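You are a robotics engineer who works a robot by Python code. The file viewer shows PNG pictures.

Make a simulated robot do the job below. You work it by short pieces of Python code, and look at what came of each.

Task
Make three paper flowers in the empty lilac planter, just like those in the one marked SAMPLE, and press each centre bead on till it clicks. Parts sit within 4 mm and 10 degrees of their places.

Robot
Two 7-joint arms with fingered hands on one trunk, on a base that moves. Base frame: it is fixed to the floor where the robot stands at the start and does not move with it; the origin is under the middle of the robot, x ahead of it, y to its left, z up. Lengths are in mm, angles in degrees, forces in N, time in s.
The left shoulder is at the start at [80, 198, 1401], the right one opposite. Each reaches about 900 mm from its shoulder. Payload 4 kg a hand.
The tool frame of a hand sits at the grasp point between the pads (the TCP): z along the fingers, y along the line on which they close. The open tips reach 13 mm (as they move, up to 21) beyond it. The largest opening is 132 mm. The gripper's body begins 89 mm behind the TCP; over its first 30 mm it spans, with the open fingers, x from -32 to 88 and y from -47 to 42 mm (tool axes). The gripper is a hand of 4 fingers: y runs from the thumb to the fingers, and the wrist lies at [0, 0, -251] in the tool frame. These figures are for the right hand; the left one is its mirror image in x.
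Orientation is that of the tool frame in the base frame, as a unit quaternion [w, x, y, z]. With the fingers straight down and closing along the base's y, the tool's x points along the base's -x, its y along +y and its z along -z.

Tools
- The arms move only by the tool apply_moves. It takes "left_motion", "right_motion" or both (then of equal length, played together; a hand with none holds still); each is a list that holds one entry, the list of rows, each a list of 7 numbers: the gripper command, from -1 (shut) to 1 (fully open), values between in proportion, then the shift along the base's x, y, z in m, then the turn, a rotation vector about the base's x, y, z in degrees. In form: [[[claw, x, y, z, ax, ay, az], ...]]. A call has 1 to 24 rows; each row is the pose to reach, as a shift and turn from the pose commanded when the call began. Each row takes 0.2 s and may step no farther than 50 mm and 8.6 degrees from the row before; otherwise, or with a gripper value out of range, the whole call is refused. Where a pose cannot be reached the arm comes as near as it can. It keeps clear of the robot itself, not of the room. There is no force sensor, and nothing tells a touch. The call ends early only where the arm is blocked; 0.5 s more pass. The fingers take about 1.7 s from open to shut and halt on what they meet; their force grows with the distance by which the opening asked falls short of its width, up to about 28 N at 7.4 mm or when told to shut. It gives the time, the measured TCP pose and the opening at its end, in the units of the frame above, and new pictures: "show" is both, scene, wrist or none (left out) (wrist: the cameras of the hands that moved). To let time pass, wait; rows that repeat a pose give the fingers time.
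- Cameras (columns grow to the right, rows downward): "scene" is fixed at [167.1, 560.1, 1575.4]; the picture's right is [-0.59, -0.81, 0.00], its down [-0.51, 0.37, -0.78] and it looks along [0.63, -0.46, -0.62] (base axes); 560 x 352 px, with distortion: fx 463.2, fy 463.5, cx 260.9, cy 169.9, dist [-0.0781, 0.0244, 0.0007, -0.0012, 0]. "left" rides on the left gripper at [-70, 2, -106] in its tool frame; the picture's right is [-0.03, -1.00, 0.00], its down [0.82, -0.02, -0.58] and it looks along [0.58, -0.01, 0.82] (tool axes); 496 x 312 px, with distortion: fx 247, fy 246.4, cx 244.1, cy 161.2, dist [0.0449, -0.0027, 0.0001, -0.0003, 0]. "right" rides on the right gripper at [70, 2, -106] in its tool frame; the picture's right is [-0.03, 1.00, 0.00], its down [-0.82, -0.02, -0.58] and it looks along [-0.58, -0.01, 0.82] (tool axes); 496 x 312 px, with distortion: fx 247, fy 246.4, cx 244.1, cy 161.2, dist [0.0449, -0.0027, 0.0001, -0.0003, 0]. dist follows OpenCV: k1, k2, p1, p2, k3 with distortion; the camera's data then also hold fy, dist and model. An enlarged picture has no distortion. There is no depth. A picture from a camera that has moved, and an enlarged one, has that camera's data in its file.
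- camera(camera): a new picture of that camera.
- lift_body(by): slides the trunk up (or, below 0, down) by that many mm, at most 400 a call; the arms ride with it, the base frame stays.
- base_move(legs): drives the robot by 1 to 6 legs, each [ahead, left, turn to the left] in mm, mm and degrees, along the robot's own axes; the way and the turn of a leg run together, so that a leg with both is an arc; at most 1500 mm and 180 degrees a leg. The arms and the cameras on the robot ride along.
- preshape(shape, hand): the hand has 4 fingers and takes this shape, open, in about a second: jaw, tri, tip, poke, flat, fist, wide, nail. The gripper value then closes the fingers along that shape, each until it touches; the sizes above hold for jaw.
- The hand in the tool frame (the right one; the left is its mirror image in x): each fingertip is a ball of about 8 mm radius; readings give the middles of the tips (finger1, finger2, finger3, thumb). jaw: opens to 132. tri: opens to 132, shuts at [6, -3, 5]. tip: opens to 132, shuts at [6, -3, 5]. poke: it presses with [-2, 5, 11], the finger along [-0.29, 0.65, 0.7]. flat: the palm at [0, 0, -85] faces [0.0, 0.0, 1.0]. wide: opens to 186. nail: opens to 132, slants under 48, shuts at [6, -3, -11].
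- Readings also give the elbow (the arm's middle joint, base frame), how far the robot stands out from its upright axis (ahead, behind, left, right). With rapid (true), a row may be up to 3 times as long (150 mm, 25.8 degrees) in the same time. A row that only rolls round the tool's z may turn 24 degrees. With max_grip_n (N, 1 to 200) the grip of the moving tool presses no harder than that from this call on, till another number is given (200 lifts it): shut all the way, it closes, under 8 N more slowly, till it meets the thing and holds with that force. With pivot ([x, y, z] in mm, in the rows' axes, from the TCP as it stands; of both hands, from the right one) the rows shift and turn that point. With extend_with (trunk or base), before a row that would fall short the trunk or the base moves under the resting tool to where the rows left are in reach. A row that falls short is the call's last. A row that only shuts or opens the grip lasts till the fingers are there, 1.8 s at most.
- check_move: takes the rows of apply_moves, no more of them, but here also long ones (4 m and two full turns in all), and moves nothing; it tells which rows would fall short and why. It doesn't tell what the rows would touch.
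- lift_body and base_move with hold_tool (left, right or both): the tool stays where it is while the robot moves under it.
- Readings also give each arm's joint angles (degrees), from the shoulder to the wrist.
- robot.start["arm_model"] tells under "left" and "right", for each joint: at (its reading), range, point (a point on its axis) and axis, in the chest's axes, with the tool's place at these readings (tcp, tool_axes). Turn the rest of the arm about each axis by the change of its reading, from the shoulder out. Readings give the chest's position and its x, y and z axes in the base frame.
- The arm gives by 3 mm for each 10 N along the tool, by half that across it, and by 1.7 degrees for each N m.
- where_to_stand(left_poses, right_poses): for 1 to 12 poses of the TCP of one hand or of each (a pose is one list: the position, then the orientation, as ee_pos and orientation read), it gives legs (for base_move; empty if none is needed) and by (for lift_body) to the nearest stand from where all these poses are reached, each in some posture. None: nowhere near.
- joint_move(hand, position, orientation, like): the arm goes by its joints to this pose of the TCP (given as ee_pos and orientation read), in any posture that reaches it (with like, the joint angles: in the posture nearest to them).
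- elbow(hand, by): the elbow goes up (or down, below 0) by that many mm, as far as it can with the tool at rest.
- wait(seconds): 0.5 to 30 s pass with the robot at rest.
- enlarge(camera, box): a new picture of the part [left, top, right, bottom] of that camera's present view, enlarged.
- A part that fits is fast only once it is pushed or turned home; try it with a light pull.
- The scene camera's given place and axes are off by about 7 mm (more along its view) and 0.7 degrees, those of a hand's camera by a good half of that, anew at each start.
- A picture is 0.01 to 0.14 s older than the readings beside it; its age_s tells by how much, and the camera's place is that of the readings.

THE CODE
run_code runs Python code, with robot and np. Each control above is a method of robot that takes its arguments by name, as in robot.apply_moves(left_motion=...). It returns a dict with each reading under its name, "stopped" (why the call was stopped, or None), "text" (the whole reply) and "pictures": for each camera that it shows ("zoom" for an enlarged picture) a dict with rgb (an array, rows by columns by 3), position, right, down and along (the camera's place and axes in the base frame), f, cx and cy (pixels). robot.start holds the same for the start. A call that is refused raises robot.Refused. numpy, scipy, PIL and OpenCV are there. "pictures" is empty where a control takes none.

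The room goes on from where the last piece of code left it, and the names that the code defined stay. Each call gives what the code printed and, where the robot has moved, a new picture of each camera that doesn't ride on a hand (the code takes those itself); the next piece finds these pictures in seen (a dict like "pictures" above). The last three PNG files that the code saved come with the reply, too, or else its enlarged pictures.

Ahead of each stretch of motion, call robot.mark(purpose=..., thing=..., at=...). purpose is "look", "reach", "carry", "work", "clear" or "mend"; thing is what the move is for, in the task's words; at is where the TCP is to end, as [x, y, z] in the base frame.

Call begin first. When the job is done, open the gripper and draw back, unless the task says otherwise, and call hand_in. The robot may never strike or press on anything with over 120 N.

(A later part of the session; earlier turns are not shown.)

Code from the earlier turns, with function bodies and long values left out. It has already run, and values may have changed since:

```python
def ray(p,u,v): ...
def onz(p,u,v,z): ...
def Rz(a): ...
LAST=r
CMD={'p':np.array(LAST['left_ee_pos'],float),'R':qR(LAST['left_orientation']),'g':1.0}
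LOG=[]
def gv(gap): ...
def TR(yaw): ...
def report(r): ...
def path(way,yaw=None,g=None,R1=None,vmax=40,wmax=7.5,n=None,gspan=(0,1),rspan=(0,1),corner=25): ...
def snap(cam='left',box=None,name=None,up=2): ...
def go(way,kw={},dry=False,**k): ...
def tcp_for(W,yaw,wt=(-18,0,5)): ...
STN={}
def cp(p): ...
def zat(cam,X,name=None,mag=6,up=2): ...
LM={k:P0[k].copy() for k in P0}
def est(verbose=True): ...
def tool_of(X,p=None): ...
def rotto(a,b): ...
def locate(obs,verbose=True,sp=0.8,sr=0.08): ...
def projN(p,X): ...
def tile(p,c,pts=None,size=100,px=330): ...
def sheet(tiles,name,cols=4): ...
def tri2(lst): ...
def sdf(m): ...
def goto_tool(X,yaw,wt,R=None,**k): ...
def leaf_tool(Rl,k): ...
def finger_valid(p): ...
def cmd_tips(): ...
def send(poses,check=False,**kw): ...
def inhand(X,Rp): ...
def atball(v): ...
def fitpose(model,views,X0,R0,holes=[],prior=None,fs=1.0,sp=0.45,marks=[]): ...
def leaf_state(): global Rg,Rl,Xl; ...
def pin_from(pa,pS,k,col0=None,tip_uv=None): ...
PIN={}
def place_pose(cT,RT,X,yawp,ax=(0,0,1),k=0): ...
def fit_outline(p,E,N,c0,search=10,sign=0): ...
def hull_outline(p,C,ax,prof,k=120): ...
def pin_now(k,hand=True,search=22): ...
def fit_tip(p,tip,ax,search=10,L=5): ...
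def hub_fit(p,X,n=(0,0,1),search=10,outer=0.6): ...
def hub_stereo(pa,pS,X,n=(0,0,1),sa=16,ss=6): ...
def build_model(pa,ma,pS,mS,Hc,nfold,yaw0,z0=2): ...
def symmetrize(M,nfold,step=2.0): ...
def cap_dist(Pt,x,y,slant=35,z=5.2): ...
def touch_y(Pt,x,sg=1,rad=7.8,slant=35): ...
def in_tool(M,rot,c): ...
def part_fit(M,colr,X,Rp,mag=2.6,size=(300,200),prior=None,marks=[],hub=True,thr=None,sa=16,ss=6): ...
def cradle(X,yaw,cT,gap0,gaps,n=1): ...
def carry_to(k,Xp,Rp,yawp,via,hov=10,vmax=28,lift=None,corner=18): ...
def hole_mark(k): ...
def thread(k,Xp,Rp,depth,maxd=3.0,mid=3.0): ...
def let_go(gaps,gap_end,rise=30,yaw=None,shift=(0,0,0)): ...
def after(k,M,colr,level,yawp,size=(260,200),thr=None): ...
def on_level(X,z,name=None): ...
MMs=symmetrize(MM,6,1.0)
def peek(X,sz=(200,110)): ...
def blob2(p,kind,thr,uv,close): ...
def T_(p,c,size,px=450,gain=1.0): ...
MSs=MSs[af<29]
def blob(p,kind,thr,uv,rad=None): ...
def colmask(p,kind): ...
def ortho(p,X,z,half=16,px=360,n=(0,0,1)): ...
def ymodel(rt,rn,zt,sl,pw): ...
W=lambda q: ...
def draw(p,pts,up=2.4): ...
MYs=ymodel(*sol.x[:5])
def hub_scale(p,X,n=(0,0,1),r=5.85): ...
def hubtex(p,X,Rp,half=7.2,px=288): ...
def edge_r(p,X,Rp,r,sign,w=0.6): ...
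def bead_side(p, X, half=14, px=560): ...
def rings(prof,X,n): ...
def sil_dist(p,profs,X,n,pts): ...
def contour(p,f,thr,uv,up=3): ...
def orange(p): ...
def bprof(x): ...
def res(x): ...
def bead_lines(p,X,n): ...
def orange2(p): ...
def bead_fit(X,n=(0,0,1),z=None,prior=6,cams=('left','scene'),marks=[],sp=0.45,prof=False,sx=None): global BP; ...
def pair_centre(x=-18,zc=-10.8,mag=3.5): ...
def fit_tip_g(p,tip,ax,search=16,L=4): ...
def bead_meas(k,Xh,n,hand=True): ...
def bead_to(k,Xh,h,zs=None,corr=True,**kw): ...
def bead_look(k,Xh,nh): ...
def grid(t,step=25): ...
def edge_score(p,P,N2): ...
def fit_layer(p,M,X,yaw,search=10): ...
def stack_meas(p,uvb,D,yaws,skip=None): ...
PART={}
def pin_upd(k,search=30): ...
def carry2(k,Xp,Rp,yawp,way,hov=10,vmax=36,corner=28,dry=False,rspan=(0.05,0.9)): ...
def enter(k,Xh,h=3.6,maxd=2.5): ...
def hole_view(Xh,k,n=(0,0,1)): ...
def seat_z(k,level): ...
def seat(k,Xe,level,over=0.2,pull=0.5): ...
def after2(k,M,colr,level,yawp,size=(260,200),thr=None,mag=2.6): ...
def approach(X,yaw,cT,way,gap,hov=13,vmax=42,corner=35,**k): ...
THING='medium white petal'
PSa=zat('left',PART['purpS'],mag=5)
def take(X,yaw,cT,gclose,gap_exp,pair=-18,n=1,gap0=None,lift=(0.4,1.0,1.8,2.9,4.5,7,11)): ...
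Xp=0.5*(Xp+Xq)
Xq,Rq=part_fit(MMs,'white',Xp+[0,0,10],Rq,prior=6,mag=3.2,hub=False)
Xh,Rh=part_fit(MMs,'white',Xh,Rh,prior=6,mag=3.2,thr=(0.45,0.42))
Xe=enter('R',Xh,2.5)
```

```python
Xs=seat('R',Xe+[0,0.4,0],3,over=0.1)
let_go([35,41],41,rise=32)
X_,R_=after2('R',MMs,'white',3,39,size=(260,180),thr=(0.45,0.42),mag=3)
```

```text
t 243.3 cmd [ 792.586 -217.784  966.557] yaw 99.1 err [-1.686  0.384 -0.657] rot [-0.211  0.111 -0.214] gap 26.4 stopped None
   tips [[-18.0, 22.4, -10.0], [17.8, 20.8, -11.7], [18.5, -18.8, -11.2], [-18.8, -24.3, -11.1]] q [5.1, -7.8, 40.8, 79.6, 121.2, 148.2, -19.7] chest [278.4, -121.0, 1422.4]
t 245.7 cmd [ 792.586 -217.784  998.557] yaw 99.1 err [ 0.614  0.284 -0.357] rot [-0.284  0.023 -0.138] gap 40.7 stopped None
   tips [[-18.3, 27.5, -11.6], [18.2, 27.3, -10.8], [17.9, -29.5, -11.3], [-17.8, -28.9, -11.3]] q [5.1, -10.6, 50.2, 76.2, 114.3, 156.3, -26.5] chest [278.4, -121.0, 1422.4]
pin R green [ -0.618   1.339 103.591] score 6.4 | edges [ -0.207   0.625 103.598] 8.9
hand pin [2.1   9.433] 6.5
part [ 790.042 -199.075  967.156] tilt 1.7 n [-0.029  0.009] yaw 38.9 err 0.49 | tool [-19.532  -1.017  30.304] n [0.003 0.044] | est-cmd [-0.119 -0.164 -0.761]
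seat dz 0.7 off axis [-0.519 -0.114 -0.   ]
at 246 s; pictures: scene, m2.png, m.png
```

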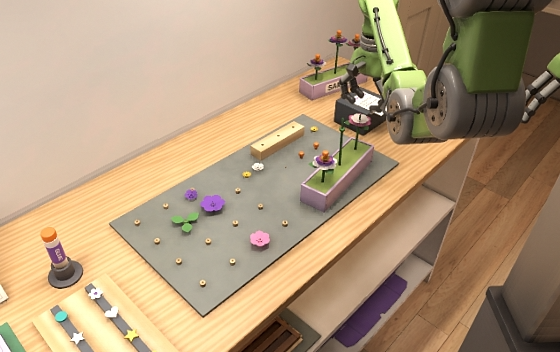

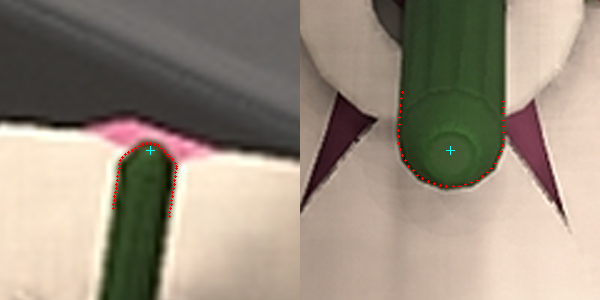

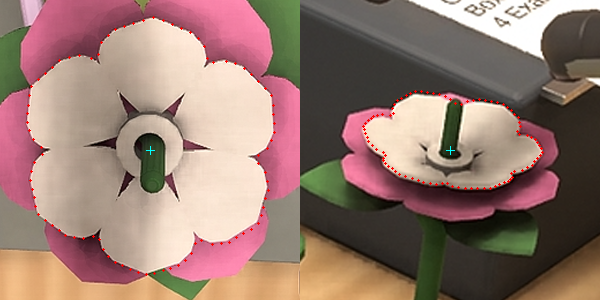

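```python
X0=PART['purpS']; pS=zat('scene',X0); pa=PSa
Xn,uv1,uv2,tl=hub_stereo(pa,pS,X0,(-0.15,0.1,0.98),sa=30,ss=6)
va=[(pa,sdf(blob(pa,'purple',0.08,uv1))+0.3,None),(pS,sdf(blob(pS,'purple',0.08,uv2))+0.3,None)]
best=None
for y0 in [-10,8,26,44]:
    Xf,Rf,err=fitpose(MSs[::2],va,Xn,Rz(y0),holes=[(pa,uv1),(pS,uv2)],fs=4); Xf,Rf,err=fitpose(MSs[::2],va,Xf,Rf,holes=[(pa,uv1),(pS,uv2)])
    print(Xf,Rf[:,2],np.degrees(np.arctan2(Rf[1,0],Rf[0,0])),err)
    if best is None or err<best[2]: best=(Xf,Rf,err)
Xps,Rps,_=best; Pw=MSs@Rps.T+Xps; print('rim z',Pw[:,2].min(),Pw[:,2].max(),'tilt',np.degrees(np.arccos(Rps[2,2])),'toward',np.degrees(np.arctan2(Rps[1,2],Rps[0,2])))
sheet([tile(pa,uv1,projN(pa,Pw),260,600),tile(pS,uv2,projN(pS,Pw),140,600)],'m.png'); print(uv1,uv2)
```

```text
hub [933.224 199.739 832.616] miss 0.05 scales 0.963 0.954
[933.952 199.376 831.756] [-0.165  0.069  0.984] -3.2106725977170267 0.3066167469016429
[933.952 199.377 831.757] [-0.165  0.069  0.984] -3.207374363777673 0.30675532106923015
[933.714 199.489 832.049] [-0.169  0.058  0.984] 31.456771364008855 0.9543421097424061
[933.988 199.35  831.715] [-0.164  0.07   0.984] 68.44790552342785 0.3119629475181453
rim z 831.5604561426574 837.3833182632494 tilt 10.304744552897795 toward 157.16761688295713
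[245.347 155.387] [279.558 175.113]
at 246 s; pictures: m.png
```

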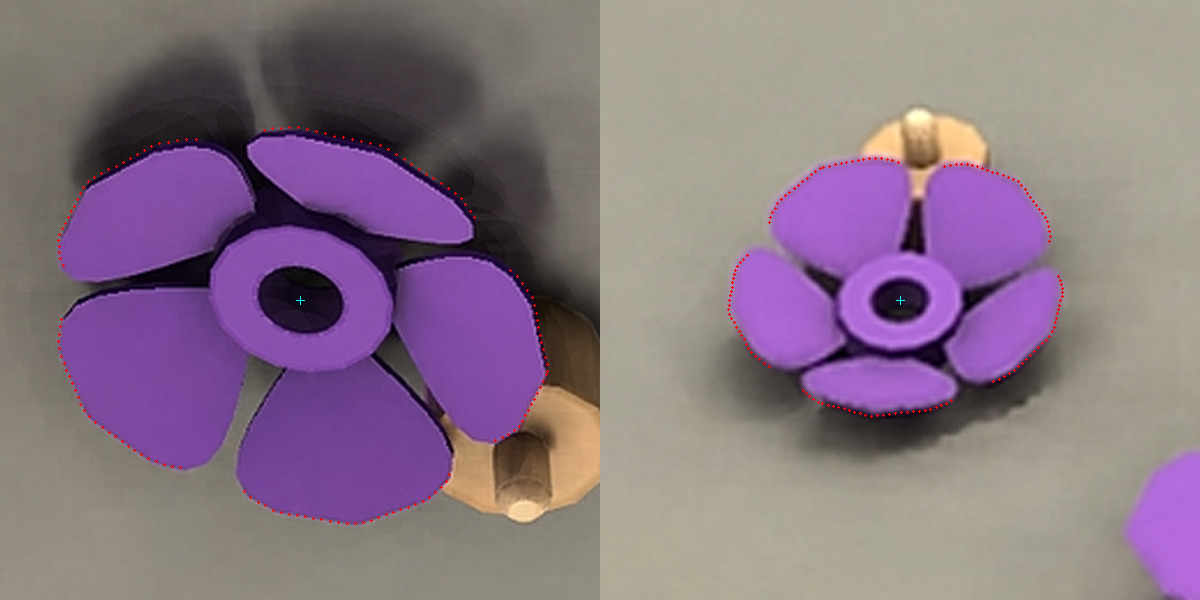

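```python
THING='small purple petal'; Xp=0.5*(Xps+Xn); n_=Rps[:,2]; Rp=rotto([0,0,1],n_)@Rz(-3.2); Rt=rotto([0,0,1],n_)@TR(176.8); cS=np.array([-18,0,-1.1])
T=Xp-Rt@cS; print(T)
way=[[868,-190,1002],[905,-10,975],T+n_*48,T+n_*13]
go(way,R1=Rt,g=gv(33),vmax=42,corner=35,rspan=(0.25,0.95),dry=True); print(send([(T,Rt,gv(33))],check=True)['text'].split('\n')[0])
robot.mark(purpose='reach',thing=THING,at=[float(a) for a in T])
go(way,R1=Rt,g=gv(33),vmax=42,corner=35,rspan=(0.25,0.95))
Xq,Rq=part_fit(MSs,'purple',Xp,Rp,prior=5,mag=4,size=(260,110))
pl=snap('left',name='a.png')
```

```text
[951.489 198.582 834.136]
20 every row is in reach
every row is in reach
t 250.9 cmd [949.346 199.485 846.927] yaw 177.1 err [1.554 0.715 0.673] rot [-0.03  -0.163 -0.366] gap 33.5 stopped None
   tips [[-18.3, 24.2, -11.9], [18.8, 25.1, -10.8], [17.9, -25.2, -10.6], [-17.6, -24.7, -11.0]] q [62.9, 27.0, 6.3, 52.9, 159.4, 95.1, 30.1] chest [279.2, -118.7, 1421.1]
part [933.71  199.525 832.112] tilt 11.0 n [-0.191 -0.005] yaw -1.7 err 0.04 | tool [-17.303  -0.424  11.614] n [-0.018  0.076] | est-cmd [-0.597 -0.567 -0.395]
at 251 s; pictures: scene, m.png, a.png
```

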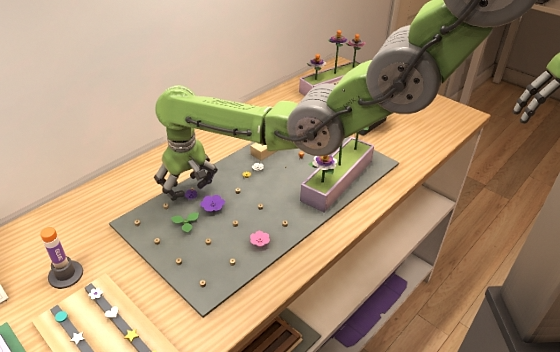

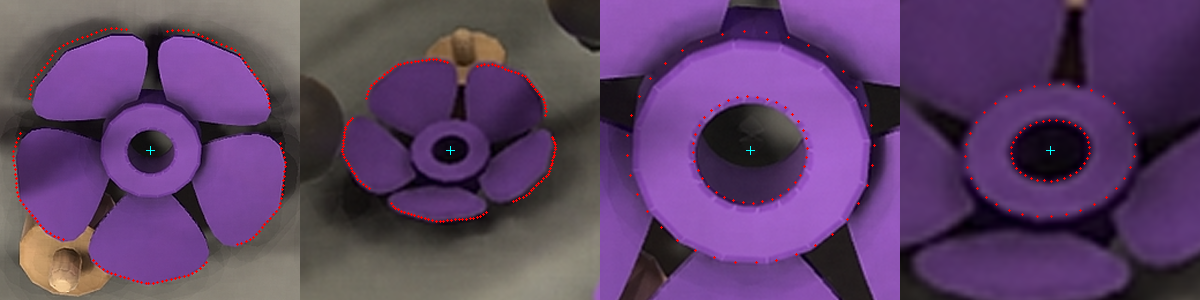

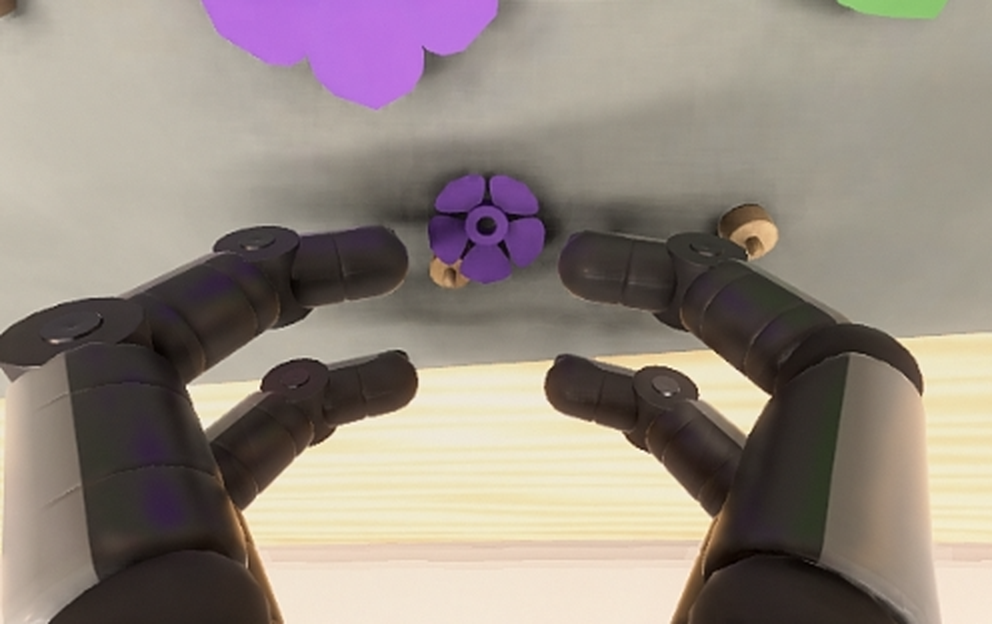

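```python
T,R1=goto_tool(Xq,None,[-18,0,-1.1],R=Rt); print(T)
r=send(path([T],R1=R1,vmax=6,g=gv(30))+[(T,R1,gv(12))],max_grip_n=1)
peek(Xq,(260,130))
```

```text
[952.208 199.117 834.457]
t 253.0 cmd [952.208 199.117 834.457] yaw 177.5 err [ 0.092 -0.117  0.743] rot [ 0.096 -0.225 -0.219] gap 20.2 stopped None
   tips [[-17.9, 19.7, -10.0], [17.7, 15.5, -10.4], [17.9, -16.9, -10.5], [-18.8, -19.9, -9.2]] q [62.7, 28.6, 6.4, 47.8, 161.3, 90.6, 32.3] chest [279.1, -118.8, 1421.1]
at 253 s; pictures: scene, m3.png
```

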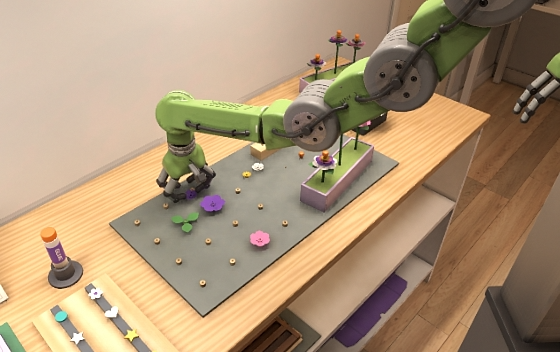

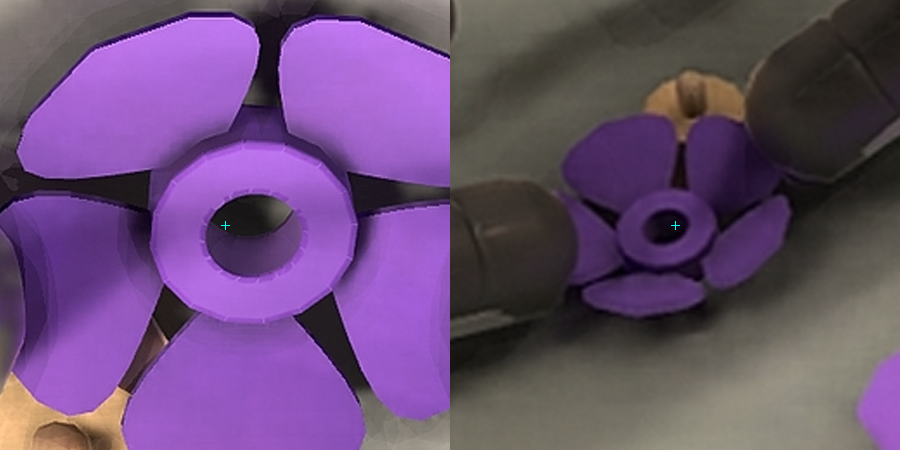

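```python
robot.mark(purpose='carry',thing=THING,at=[float(a) for a in T+n_*11])
send([(T+n_*z,R1,gv(10)) for z in (0.4,1.0,1.8,2.9,4.5,7,11)])
Xq,Rq=part_fit(MSs,'purple',Xq+n_*10,Rq,prior=6,mag=4,size=(260,110),thr=(0.12,0.1)); pl=snap('left',name='a.png')
```

```text
t 254.8 cmd [950.395 199.881 845.28 ] yaw 177.5 err [-0.395  2.219  0.22 ] rot [ 0.093 -0.339 -0.215] gap 19.5 stopped None
   tips [[-17.7, 18.2, -11.3], [18.4, 16.4, -12.1], [18.2, -15.6, -10.7], [-17.4, -19.8, -11.5]] q [62.9, 26.9, 8.2, 50.1, 159.9, 93.8, 31.1] chest [279.1, -118.8, 1421.1]
part [936.414 199.717 838.709] tilt 12.2 n [-0.087  0.192] yaw -6.1 err 0.24 | tool [-14.972   3.307   4.76 ] n [ 0.071 -0.128] | est-cmd [0.154 2.755 0.462]
at 255 s; pictures: scene, m.png, a.png
```

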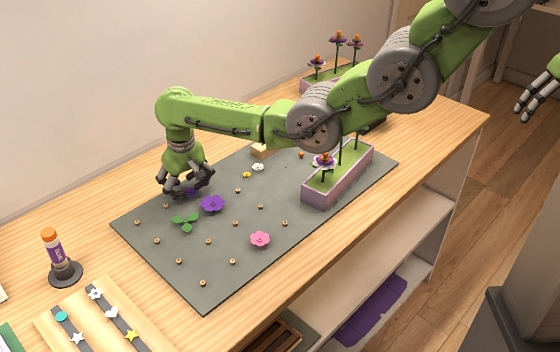

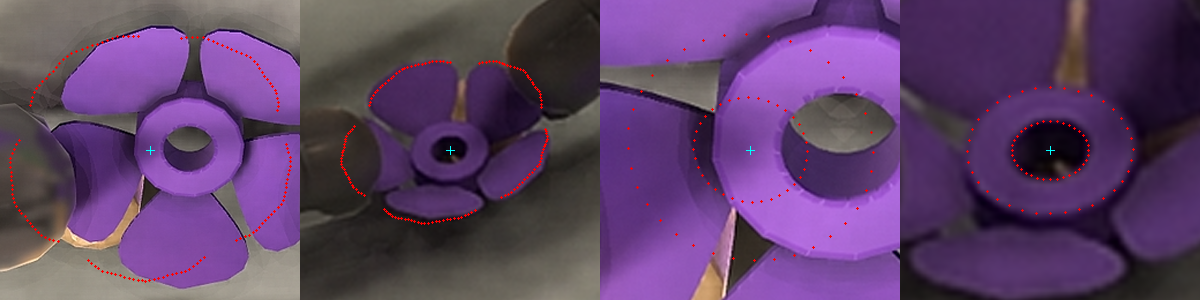

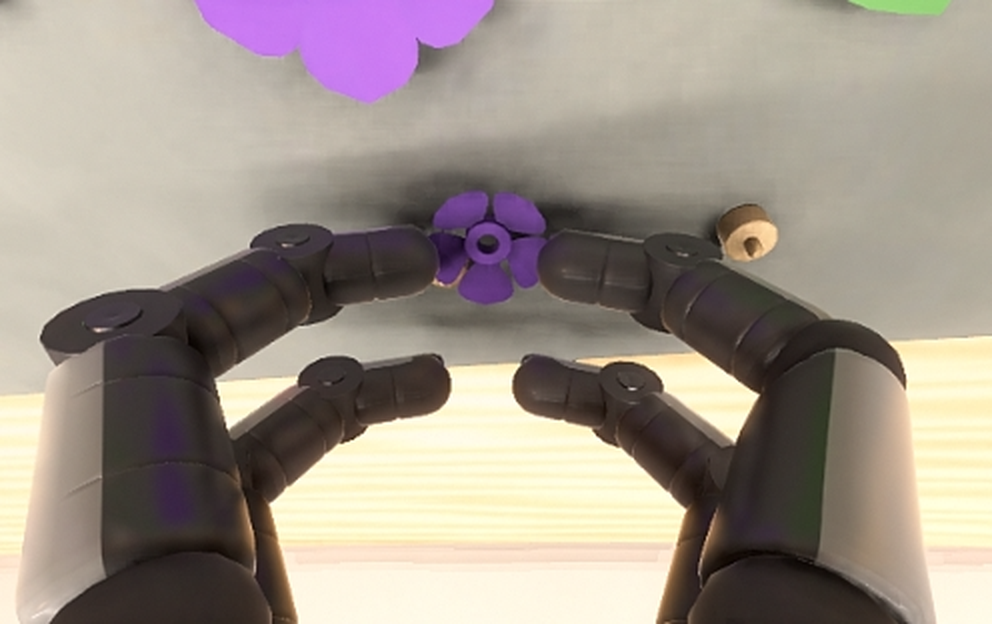

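```python
STN.pop(('left',len(LOG)-1),None); t,R=est()
Xq,Rq=part_fit(MSs,'purple',t+R@np.array([-17.6,-1.2,-0.2]),Rp,prior=5,mag=4,size=(260,110),thr=(0.13,0.12),sa=22,ss=8); tl=pin_upd('R')
carry2('R',Xq,Rq,19.4-72,[(925,110,-55),(888,-30,0),(870,-180,8),(835,-212,5)],vmax=40,dry=True)
```

```text
est-cmd [-0.778  1.445  0.111] [ 0.08  -0.3   -0.255]
part [931.731 202.152 843.216] tilt 7.4 n [-0.115  0.058] yaw -4.7 err 0.01 | tool [-17.909  -0.855  -0.692] n [0.052 0.008] | est-cmd [-0.97   0.531  0.353]
pin R green [ 11.368 -25.086 100.358] score 1.2 | edges [ 10.219 -23.93  100.71 ] 0.8
   NOT taken
T [ 801.203 -213.312  991.533] yaw 129.2
18 every row is in reach
at 255 s; pictures: scene, m.png
```

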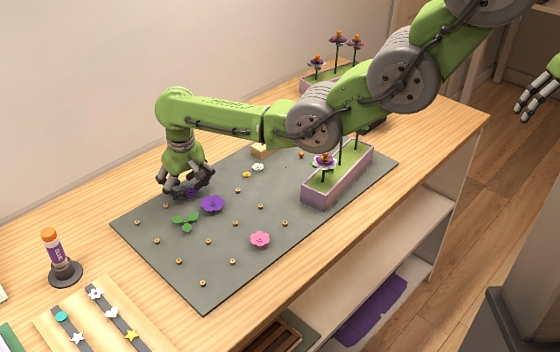

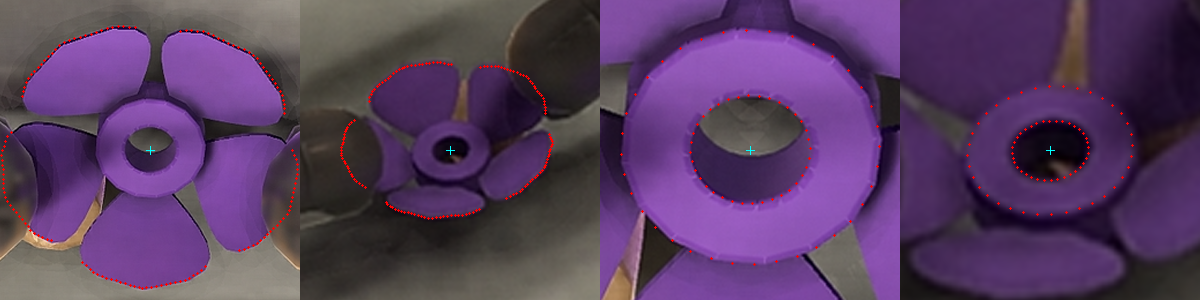

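```python
Xh,Rh=carry2('R',Xq,Rq,19.4-72,[(925,110,-55),(888,-30,0),(870,-180,8),(835,-212,5)],vmax=40,hov=11,rspan=(0.08,0.75))
sheet(pin_upd('R',search=8),'m2.png')
Xh,Rh=part_fit(MSs,'purple',Xh,Rh,prior=5,mag=4,size=(260,110),thr=(0.13,0.12),sa=22,ss=8); print(Xh-PIN['R'][2])
```

```text
T [ 801.203 -213.312  992.533] yaw 129.2
t 259.4 cmd [ 801.203 -213.312  992.533] yaw 129.2 err [0.497 1.412 0.067] rot [ 0.079 -0.039 -0.038] gap 18.2 stopped None
   tips [[-17.9, 17.1, -11.8], [18.5, 14.9, -12.5], [18.3, -15.7, -10.8], [-18.7, -19.4, -9.4]] q [6.4, -9.3, 44.4, 81.5, 118.7, 151.2, 6.9] chest [277.0, -120.3, 1422.0]
pin R green [ -0.589   1.252 103.592] score 6.7 | edges [  0.224   0.178 103.6  ] 7.7
part [ 791.914 -198.886  992.423] tilt 2.3 n [-0.006  0.04 ] yaw -51.7 err 0.15 | tool [-17.075  -1.346   0.29 ] n [ 0.016 -0.014] | est-cmd [0.431 0.369 1.061]
[ 0.946  0.447 11.142]
at 259 s; pictures: scene, m2.png, m.png
```

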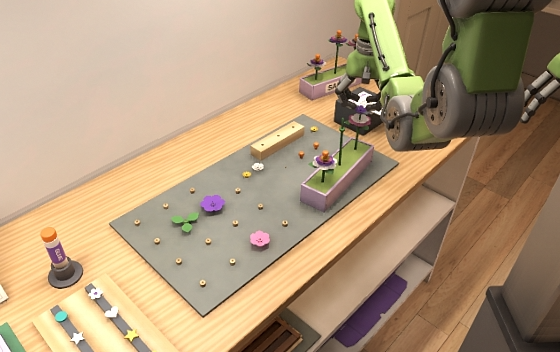

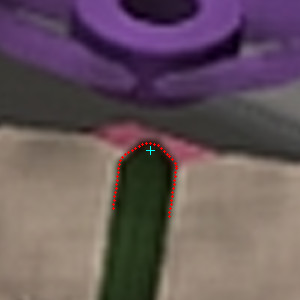

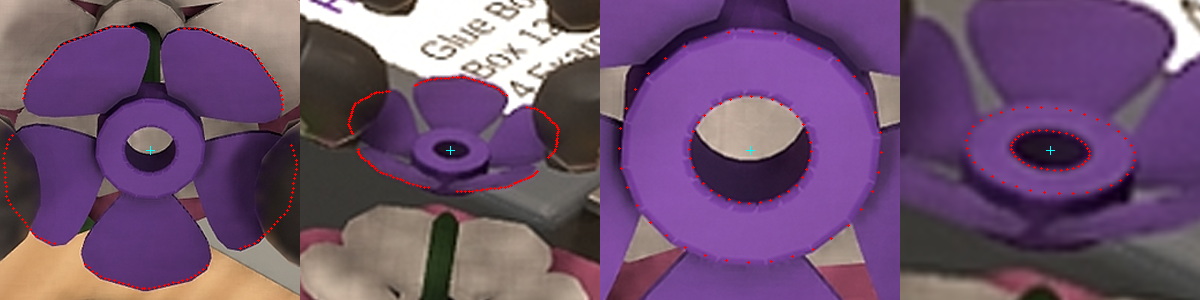

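```python
tip=LM['holeR']+[0.0,0.45,103.6]; PIN['R']=(tip-[0,0,29.7],np.array([0,0,1.]),tip)
Xe=enter('R',np.array([791.75,-198.7,992.6]),3.0); hole_view(Xe,'R')
```

```text
t 260.3 cmd [ 800.196 -213.674  984.214] yaw 129.2 err [0.504 1.274 1.186] rot [ 0.079 -0.039 -0.038] gap 18.2 stopped None
   tips [[-17.9, 17.1, -11.8], [18.5, 14.9, -12.5], [18.3, -15.7, -10.8], [-18.7, -19.4, -9.4]] q [6.3, -8.8, 42.1, 82.4, 120.4, 149.2, 8.7] chest [277.0, -120.3, 1422.0]
est-cmd [0.042 0.762 0.958] [ 0.14  -0.005 -0.085]
at 260 s; pictures: scene, m3.png
```

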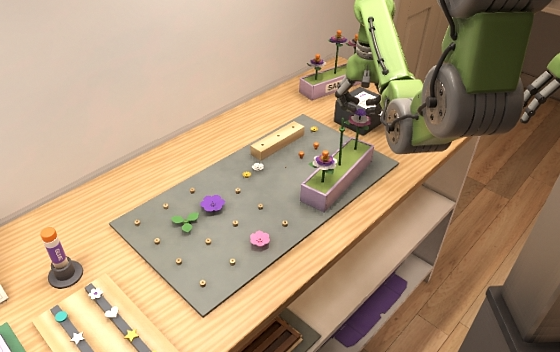

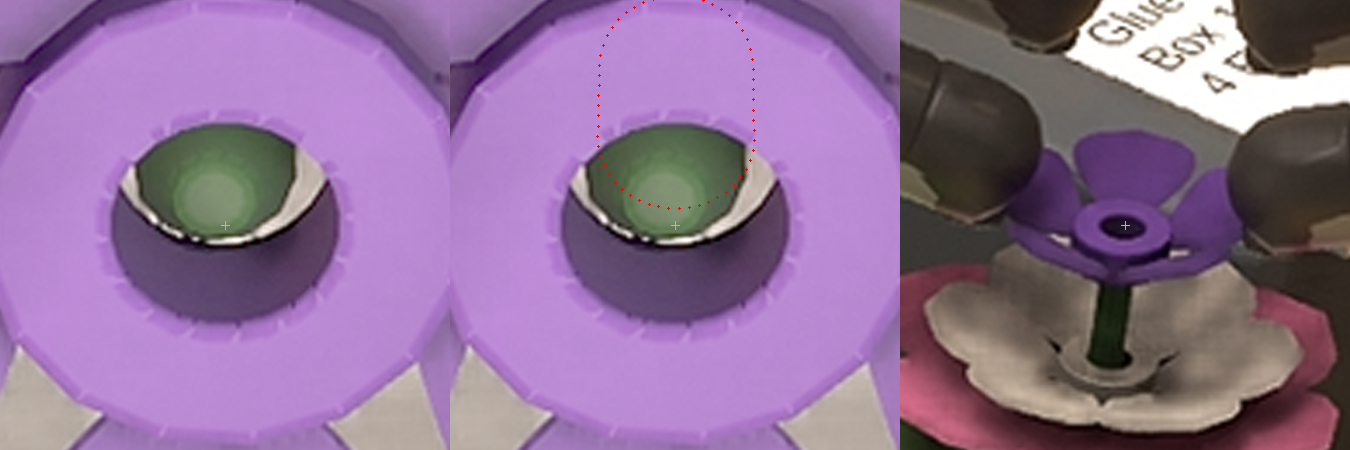

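```python
Rc=CMD['R']; Xe2=Xe-0.65*Rc[:,0]*[1,1,0]-0.2*Rc[:,1]*[1,1,0]
def seat(k,Xe,level,over=0.2,pull=0.5,early=False):
    hole=LM['hole'+k]; d=np.r_[(hole-Xe)[:2],0]; L=np.linalg.norm(d)
    if L>2.0: d*=(L+pull)/L
    tot=Xe[2]-seat_z(k,level)+over; p0=CMD['p'].copy(); n=max(3,int(np.ceil(tot/3.0)))
    s=np.linspace(0,1,n+1)[1:]; s=1-(1-s)**1.25
    fr=(lambda u:1.0) if (early or L<1.2) else (lambda u:np.clip((tot*u-3)/max(tot-5,0.5),0,1))
    send([(p0+d*fr(u)-[0,0,tot*u],CMD['R'],CMD['g']) for u in s]); return Xe+d-[0,0,tot]
Xs=seat('R',Xe2,4,over=0.0,early=True)
let_go([26,32],30,rise=30)
X_,R_=after2('R',MSs,'purple',4,19.4,size=(260,150),thr=(0.12,0.12),mag=3.5)
pl=snap('left',name='a.png')
```

```text
t 261.7 cmd [ 800.451 -214.753  970.814] yaw 129.2 err [0.849 0.853 1.186] rot [ 0.128  0.065 -0.04 ] gap 18.2 stopped None
   tips [[-17.9, 17.1, -11.8], [18.5, 14.9, -12.5], [18.3, -15.7, -10.8], [-18.7, -19.4, -9.4]] q [6.1, -7.7, 38.7, 83.3, 123.3, 145.6, 11.6] chest [277.0, -120.3, 1422.0]
t 264.0 cmd [ 800.451 -214.753 1000.814] yaw 129.2 err [ 1.249  0.853 -0.314] rot [ 0.076 -0.037  0.065] gap 30.5 stopped None
   tips [[-18.1, 23.0, -11.0], [18.5, 22.5, -10.9], [19.2, -22.8, -11.6], [-18.1, -22.9, -10.6]] q [6.1, -9.9, 46.5, 80.9, 116.9, 153.4, 5.4] chest [276.9, -120.3, 1422.0]
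pin R green [ -1.859  -3.081 103.545] score 7.1 | edges [ -2.092  -3.013 103.543] 5.5
hand pin [1.567 6.9  ] 7.5
part [ 788.624 -202.281  971.146] tilt 2.6 n [-0.013 -0.044] yaw 21.5 err 0.20 | tool [-17.626   0.822  30.656] n [0.077 0.044] | est-cmd [-0.916  0.681  1.845]
seat dz 0.3 off axis [-0.205 -0.012 -0.004]
at 264 s; pictures: scene, m2.png, m.png, a.png
```

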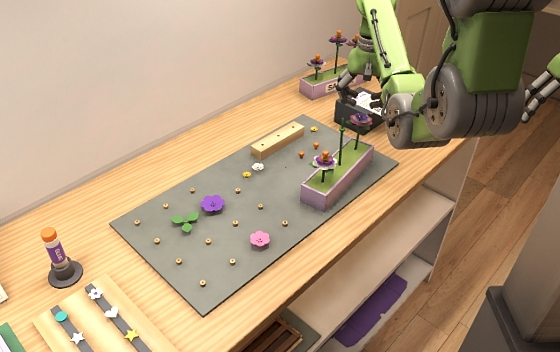

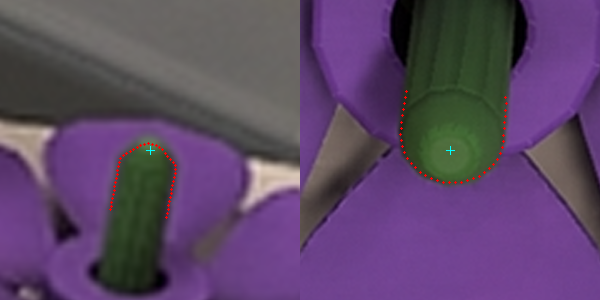

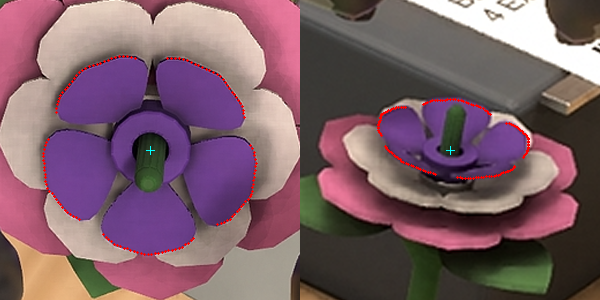

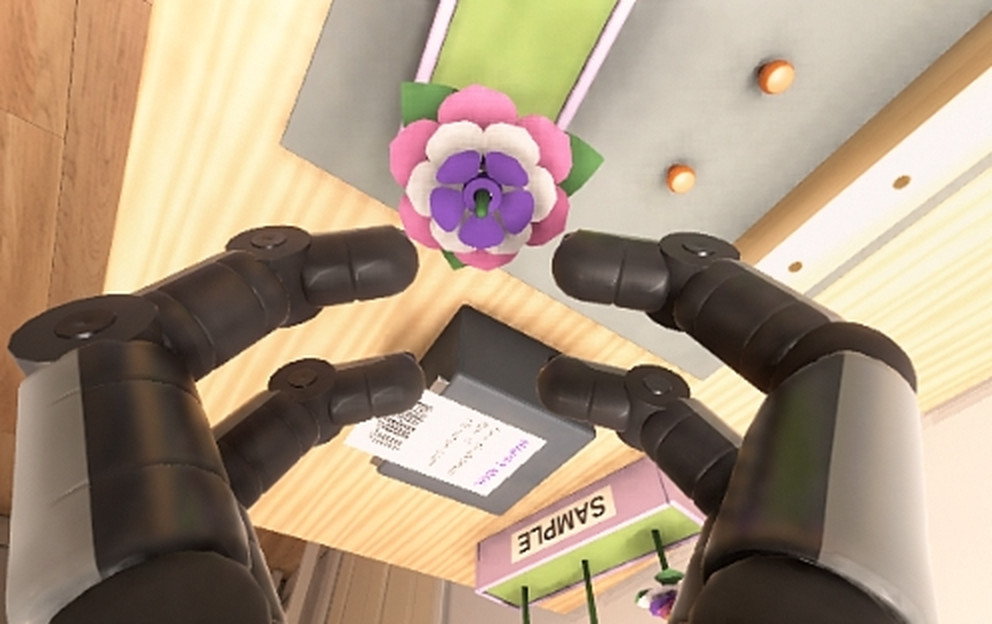

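```python
print([ (j.get('range')) for j in robot.start['arm_model']['left']['joints']] if 'joints' in robot.start['arm_model']['left'] else robot.start['arm_model']['left'])
X=on_level(np.array([969.9,-223.6,831.5]),831.5); LM['y3']=X
a=zat('left',X,mag=4); b=zat('scene',X); sheet([ortho(a,X,X[2]+2.5),ortho(b,X,X[2]+2.5),ortho(zat('left',X,mag=1.5),X,857.5,half=80),ortho(b,X,857.5,half=80)],'m3.png')
for yaw in (90,105,120):
    T=tcp_for(X,yaw,[-18,0,-2.7]); print(yaw,T,send([(T+[0,0,100],TR(yaw),-0.6),(T,TR(yaw),-0.6)],check=True)['text'][:420].replace('\n',' | '))
hM=LM['holeM']
for yaw in (76,106,131):
  for z in (1025,1040,1065):
    T=tcp_for([hM[0],hM[1],z],yaw,[-18,0,0]); print(yaw,z,send([(CMD['p']+[40,0,30],TR(120),-0.6),(T,TR(yaw),-0.6)],check=True)['text'][:200].replace('\n',' | '))
```

```text
{'at': [-4.57, -59.53, 93.04, 83.59, 109.25, 160.19, -156.17], 'range': [[-107.0, 107.0], [-66.0, 124.0], [-26.0, 95.0], [2.0, 147.0], [-164.0, 164.0], [-164.0, 164.0], [-172.0, 172.0]], 'point': [[78.9, 197.5, 100.2], [79.0, 197.5, 0.2], [-65.2, 209.0, -85.1], [57.2, 199.3, -205.1], [160.2, 191.0, -192.6], [344.3, 176.3, -98.0], [344.3, 176.3, -168.0]], 'axis': [[-0.0007, 0.0, 1.0], [-0.0797, -0.9968, -0.0001], [-0.0797, -0.9968, -0.0001], [-0.0797, -0.9968, -0.0001], [-0.887, 0.0709, -0.4562], [-0.7927, 0.3497, 0.4993], [-0.001, 0.0002, 1.0]], 'slides': [False, False, False, False, False, False, False], 'tcp': [344.5, 176.3, -349.3], 'tool_axes': [[-1.0, -0.0002, -0.001], [-0.0002, 1.0, -0.0002], [0.001, -0.0002, -1.0]]}
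scene [ 970.787 -224.452  831.5  ] stereo [ 970.132 -223.837  832.077] 0.04
locate [0.233 0.213 0.13 ] [ 0.015 -0.028  0.019] res mm [0.012 0.003]
90 [ 970.567 -242.239  829.002] left hand would fall short: row 2 (row 2: the arm is stretched; short by 22.0 mm and 0.0 degrees; the last pose is in reach with the trunk moved by -150.0 mm; with extend_with the robot looks for a place from which the rows are in reach) | left fingertips at the last pose, as now bent (base frame): [[948.0, -224.0, 840.0], [948.0, -260.0, 840.0], [994.0, -260.0, 840.0], [994.0, -224.0, 840.0]]
105 [ 975.226 -241.625  829.002] left hand would fall short: row 2 (row 2: the arm is stretched; short by 31.0 mm and 0.0 degrees; the last pose is in reach with the trunk moved by -150.0 mm; with extend_with the robot looks for a place from which the rows are in reach) | left fingertips at the last pose, as now bent (base frame): [[949.0, -230.0, 840.0], [958.0, -265.0, 840.0], [1002.0, -253.0, 840.0], [993.0, -218.0, 840.0]]
120 [ 979.567 -239.827  829.002] left hand would fall short: row 2 (row 2: the arm is stretched; short by 36.0 mm and 0.0 degrees; the last pose is in reach with the trunk moved by -150.0 mm; with extend_with the robot looks for a place from which the rows are in reach) | left fingertips at the last pose, as now bent (base frame): [[951.0, -235.0, 840.0], [969.0, -266.0, 840.0], [1009.0, -244.0, 840.0], [991.0, -212.0, 840.0]]
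76 1025 every row is in reach | left fingertips at the last pose, as now bent (base frame): [[746.0, -117.0, 1036.0], [738.0, -152.0, 1036.0], [782.0, -163.0, 1036.0], [791.0, -128.0, 1036.0]]
76 1040 every row is in reach | left fingertips at the last pose, as now bent (base frame): [[746.0, -117.0, 1051.0], [738.0, -152.0, 1051.0], [782.0, -163.0, 1051.0], [791.0, -128.0, 1051.0]]
76 1065 every row is in reach | left fingertips at the last pose, as now bent (base frame): [[746.0, -117.0, 1076.0], [738.0, -152.0, 1076.0], [782.0, -163.0, 1076.0], [791.0, -128.0, 1076.0]]
106 1025 every row is in reach | left fingertips at the last pose, as now bent (base frame): [[747.0, -129.0, 1036.0], [756.0, -163.0, 1036.0], [801.0, -151.0, 1036.0], [791.0, -116.0, 1036.0]]
106 1040 every row is in reach | left fingertips at the last pose, as now bent (base frame): [[747.0, -129.0, 1051.0], [756.0, -163.0, 1051.0], [801.0, -151.0, 1051.0], [791.0, -116.0, 1051.0]]
106 1065 every row is in reach | left fingertips at the last pose, as now bent (base frame): [[747.0, -129.0, 1076.0], [756.0, -163.0, 1076.0], [801.0, -151.0, 1076.0], [791.0, -116.0, 1076.0]]
131 1025 every row is in reach | left fingertips at the last pose, as now bent (base frame): [[751.0, -137.0, 1036.0], [775.0, -165.0, 1036.0], [810.0, -135.0, 1036.0], [786.0, -107.0, 1036.0]]
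131 1040 every row is in reach | left fingertips at the last pose, as now bent (base frame): [[751.0, -137.0, 1051.0], [775.0, -165.0, 1051.0], [810.0, -135.0, 1051.0], [786.0, -107.0, 1051.0]]
131 1065 every row is in reach | left fingertips at the last pose, as now bent (base frame): [[751.0, -137.0, 1076.0], [775.0, -165.0, 1076.0], [810.0, -135.0, 1076.0], [786.0, -107.0, 1076.0]]
at 264 s; pictures: scene, m2.png, m3.png
```

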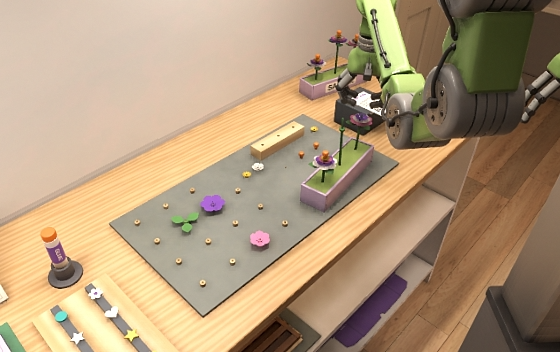

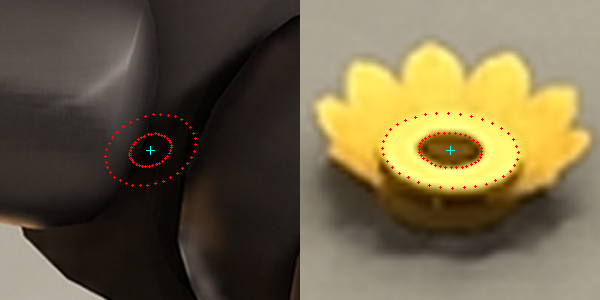

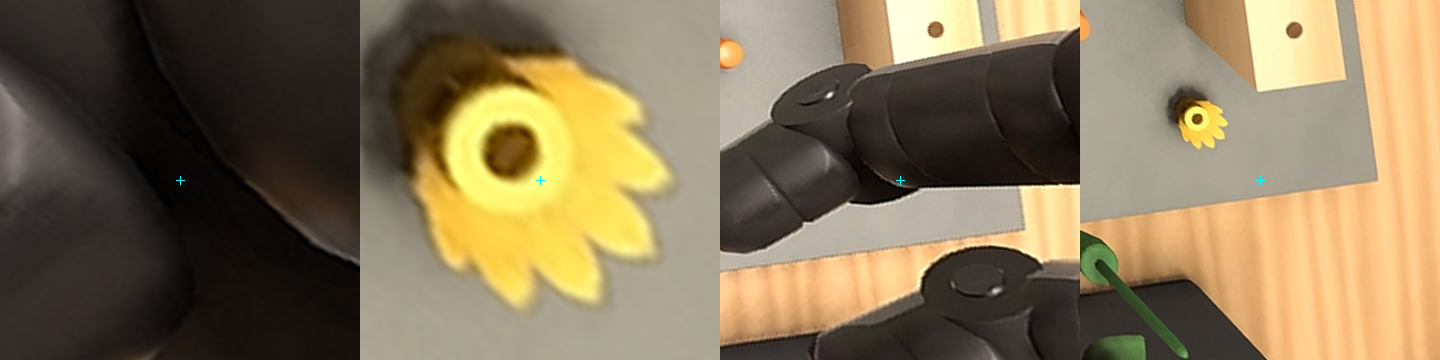

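```python
THING='yellow centre'; Xp=LM['y3'].copy(); cY=np.array([-18,0,-2.7]); T=tcp_for(Xp,74,cY); print(T)
for dz in (50,70,83): print(dz,send([(T+[0,0,dz+40],TR(74),-0.6),(T+[0,0,dz],TR(74),-0.6)],check=True)['text'].split('\n')[0][:150])
def trunk(by):
    global LAST
    r=robot.lift_body(by=by); CMD['p']=CMD['p']+[0,0,by]; LAST=r; LOG.append({'cmd':(CMD['p'].copy(),CMD['R'].copy(),CMD['g']),'r':{k:v for k,v in r.items() if k!='pictures'}}); report(r); print(r['left_elbow'],r['stopped']); return r
robot.mark(purpose='reach',thing=THING,at=[float(a) for a in T])
go([[880,-228,1002],T+[0,0,125],T+[0,0,83]],yaw=74,g=gv(24),vmax=36,corner=30); print(LAST['left_elbow'],LAST['right_ee_pos'])
```

```text
[ 965.606 -241.541  829.002]
50 every row is in reach
70 every row is in reach
83 every row is in reach
t 266.4 cmd [ 965.606 -241.541  912.002] yaw 74.0 err [ 1.094  0.541 -0.002] rot [-0.046  0.252 -0.26 ] gap 25.0 stopped None
   tips [[-17.6, 19.8, -10.2], [17.7, 19.6, -10.8], [18.4, -20.1, -11.5], [-17.3, -20.8, -11.0]] q [11.7, 37.9, 12.2, 38.2, 145.9, 107.4, -26.0] chest [278.3, -120.1, 1423.0]
[689.0, -111.5, 1211.7] [467.0, -457.4, 1051.7]
at 266 s; pictures: scene
```

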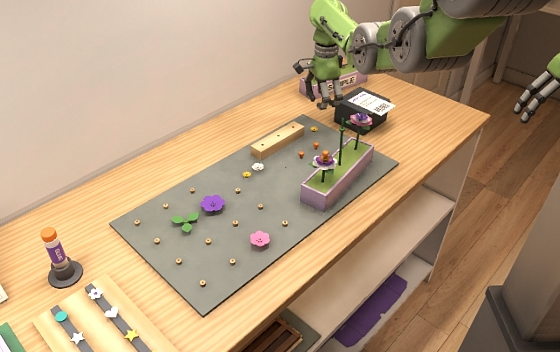

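```python
pS0=zat('scene',Xp); uvS0,s,sc,E=hub_fit(pS0,Xp,search=7); XS=onz(cp(pS0),*uvS0,831.5); print(XS)
pz=zat('left',Xp); uv1,s1,sc1,E1=hub_fit(pz,Xp,search=20); print(tri2([(pz,uv1),(pS0,uvS0)]),sc1)
trunk(-70)
pz=zat('left',Xp); uv1,s1,sc1,E1=hub_fit(pz,Xp,search=30); Xt,e=tri2([(pz,uv1),(pS0,uvS0)]); print(Xt,e,s1,sc1)
Xp=0.6*XS+0.4*onz(cp(pS0),*uvS0,Xt[2]); locate([(pz,Xp,uv1)],sp=0.7); print(tool_of(Xp))
pa=zat('left',Xp,mag=5); va=[(pa,sdf(blob(pa,'yellow',0.14,projN(pa,Xp)[0]))+0.3,finger_valid(pa)),(pS0,sdf(blob(pS0,'yellow',0.14,uvS0))+0.3,None)]
Xq,Rq,err=fitpose(MYs,va,Xp,Rz(3),holes=[(pz,uv1),(pS0,uvS0)],prior=1); print(Xq,np.degrees(np.arctan2(Rq[1,0],Rq[0,0])),tool_of(Xq))
sheet([tile(pa,projN(pa,Xq)[0],projN(pa,MYs@Rq.T+Xq),260,400),tile(pz,uv1,E1,200,400)],'m.png'); pl=snap('left',name='a.png')
```

```text
[ 970.816 -224.413  831.5  ]
(array([ 970.135, -223.86 ,  832.108]), 0.17) 10.300341128870809
t 267.8 cmd [ 965.606 -241.541  842.002] yaw 74.0 err [1.494 1.241 0.498] rot [-0.046  0.252 -0.26 ] gap 25.1 stopped None
   tips [[-17.6, 19.9, -10.5], [17.7, 19.6, -10.8], [18.4, -20.1, -11.5], [-17.6, -19.8, -11.3]] q [11.8, 37.6, 12.6, 37.8, 146.2, 106.8, -25.7] chest [279.0, -121.0, 1355.0]
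[689.5, -111.5, 1143.5] None
[ 970.641 -224.454  831.667] 0.35 0.9874999999999999 9.180804850112757
locate [ 0.162  0.243 -0.128] [ 0.008 -0.005  0.001] res mm [ 0.003 -0.009]
[-16.796   1.427  11.048]
[ 970.888 -224.547  831.283] 4.122832976778693 [-16.524   1.423  11.564]
at 268 s; pictures: scene, m.png, a.png
```

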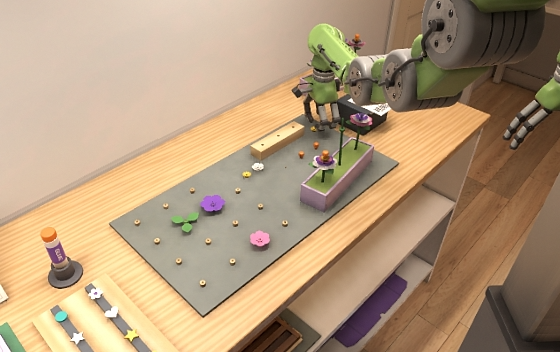

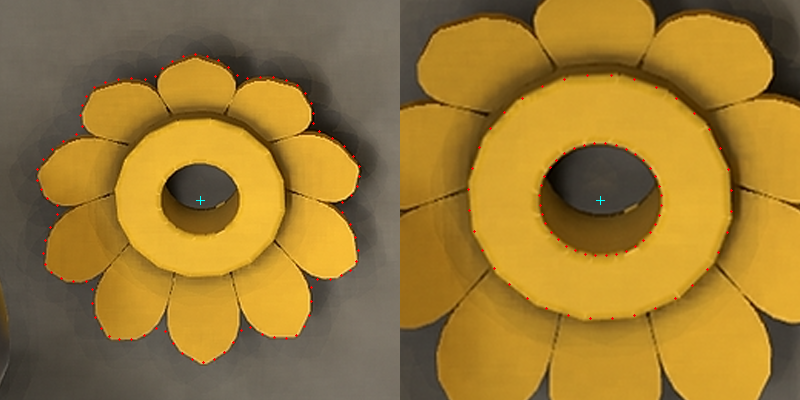

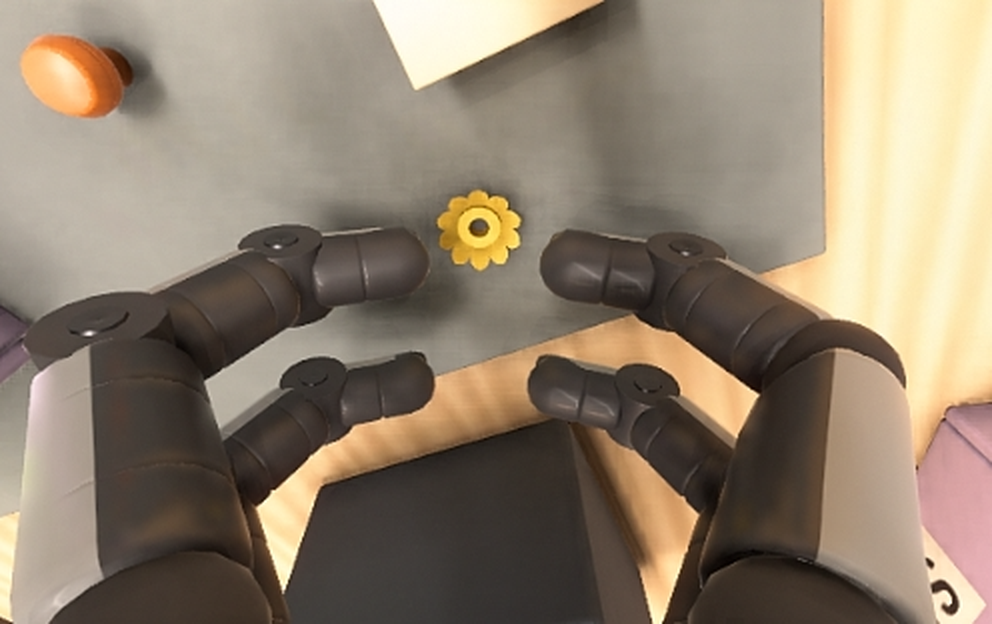

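```python
Xp=0.5*(Xp+Xq); take(Xp,76.1,[-18,0,-2.7],gv(3),15.8,gap0=23)
t,R=est(); Xh=t+R@np.array([-18,0,-2.0]); pz=zat('left',Xh,mag=5); uv,s,sc,E=hub_fit(pz,Xh,search=30); o,d=ray(cp(pz),*uv)
z=R[:,2]; Xh=o+d*((t+z*-2.1-o)@z/(d@z)); print(tool_of(Xh),s,sc)
sheet([tile(pz,uv,projN(pz,MYs@Rz(4.1).T+Xh),300,500)],'m.png'); pl=snap('left',name='a.png')
```

```text
t 269.8 cmd [ 964.454 -242.677  827.84 ] yaw 76.4 err [1.546 0.877 0.46 ] rot [ 0.119  0.037 -0.307] gap 13.8 stopped None
   tips [[-18.0, 15.9, -11.1], [17.8, 11.9, -11.1], [17.4, -12.1, -10.5], [-18.2, -17.1, -11.0]] q [11.4, 38.7, 10.1, 36.9, 147.6, 103.1, -21.2] chest [278.9, -121.1, 1355.0]
half width 16.5 expected 15.8
t 271.5 cmd [ 964.454 -242.677  838.84 ] yaw 76.4 err [ 1.646  0.777 -1.14 ] rot [ 0.1   -0.124 -0.307] gap 11.8 stopped None
   tips [[-18.6, 13.8, -10.6], [18.2, 10.8, -11.3], [17.4, -12.1, -10.5], [-18.0, -15.7, -11.8]] q [11.4, 37.4, 12.1, 38.2, 146.3, 105.8, -22.5] chest [278.8, -121.0, 1355.0]
est-cmd [ 0.973  0.641 -1.215] [ 0.047 -0.089 -0.321]
[-18.005  -1.091  -2.1  ] 0.9791666666666666 8.545898472601166
at 272 s; pictures: scene, m.png, a.png
```

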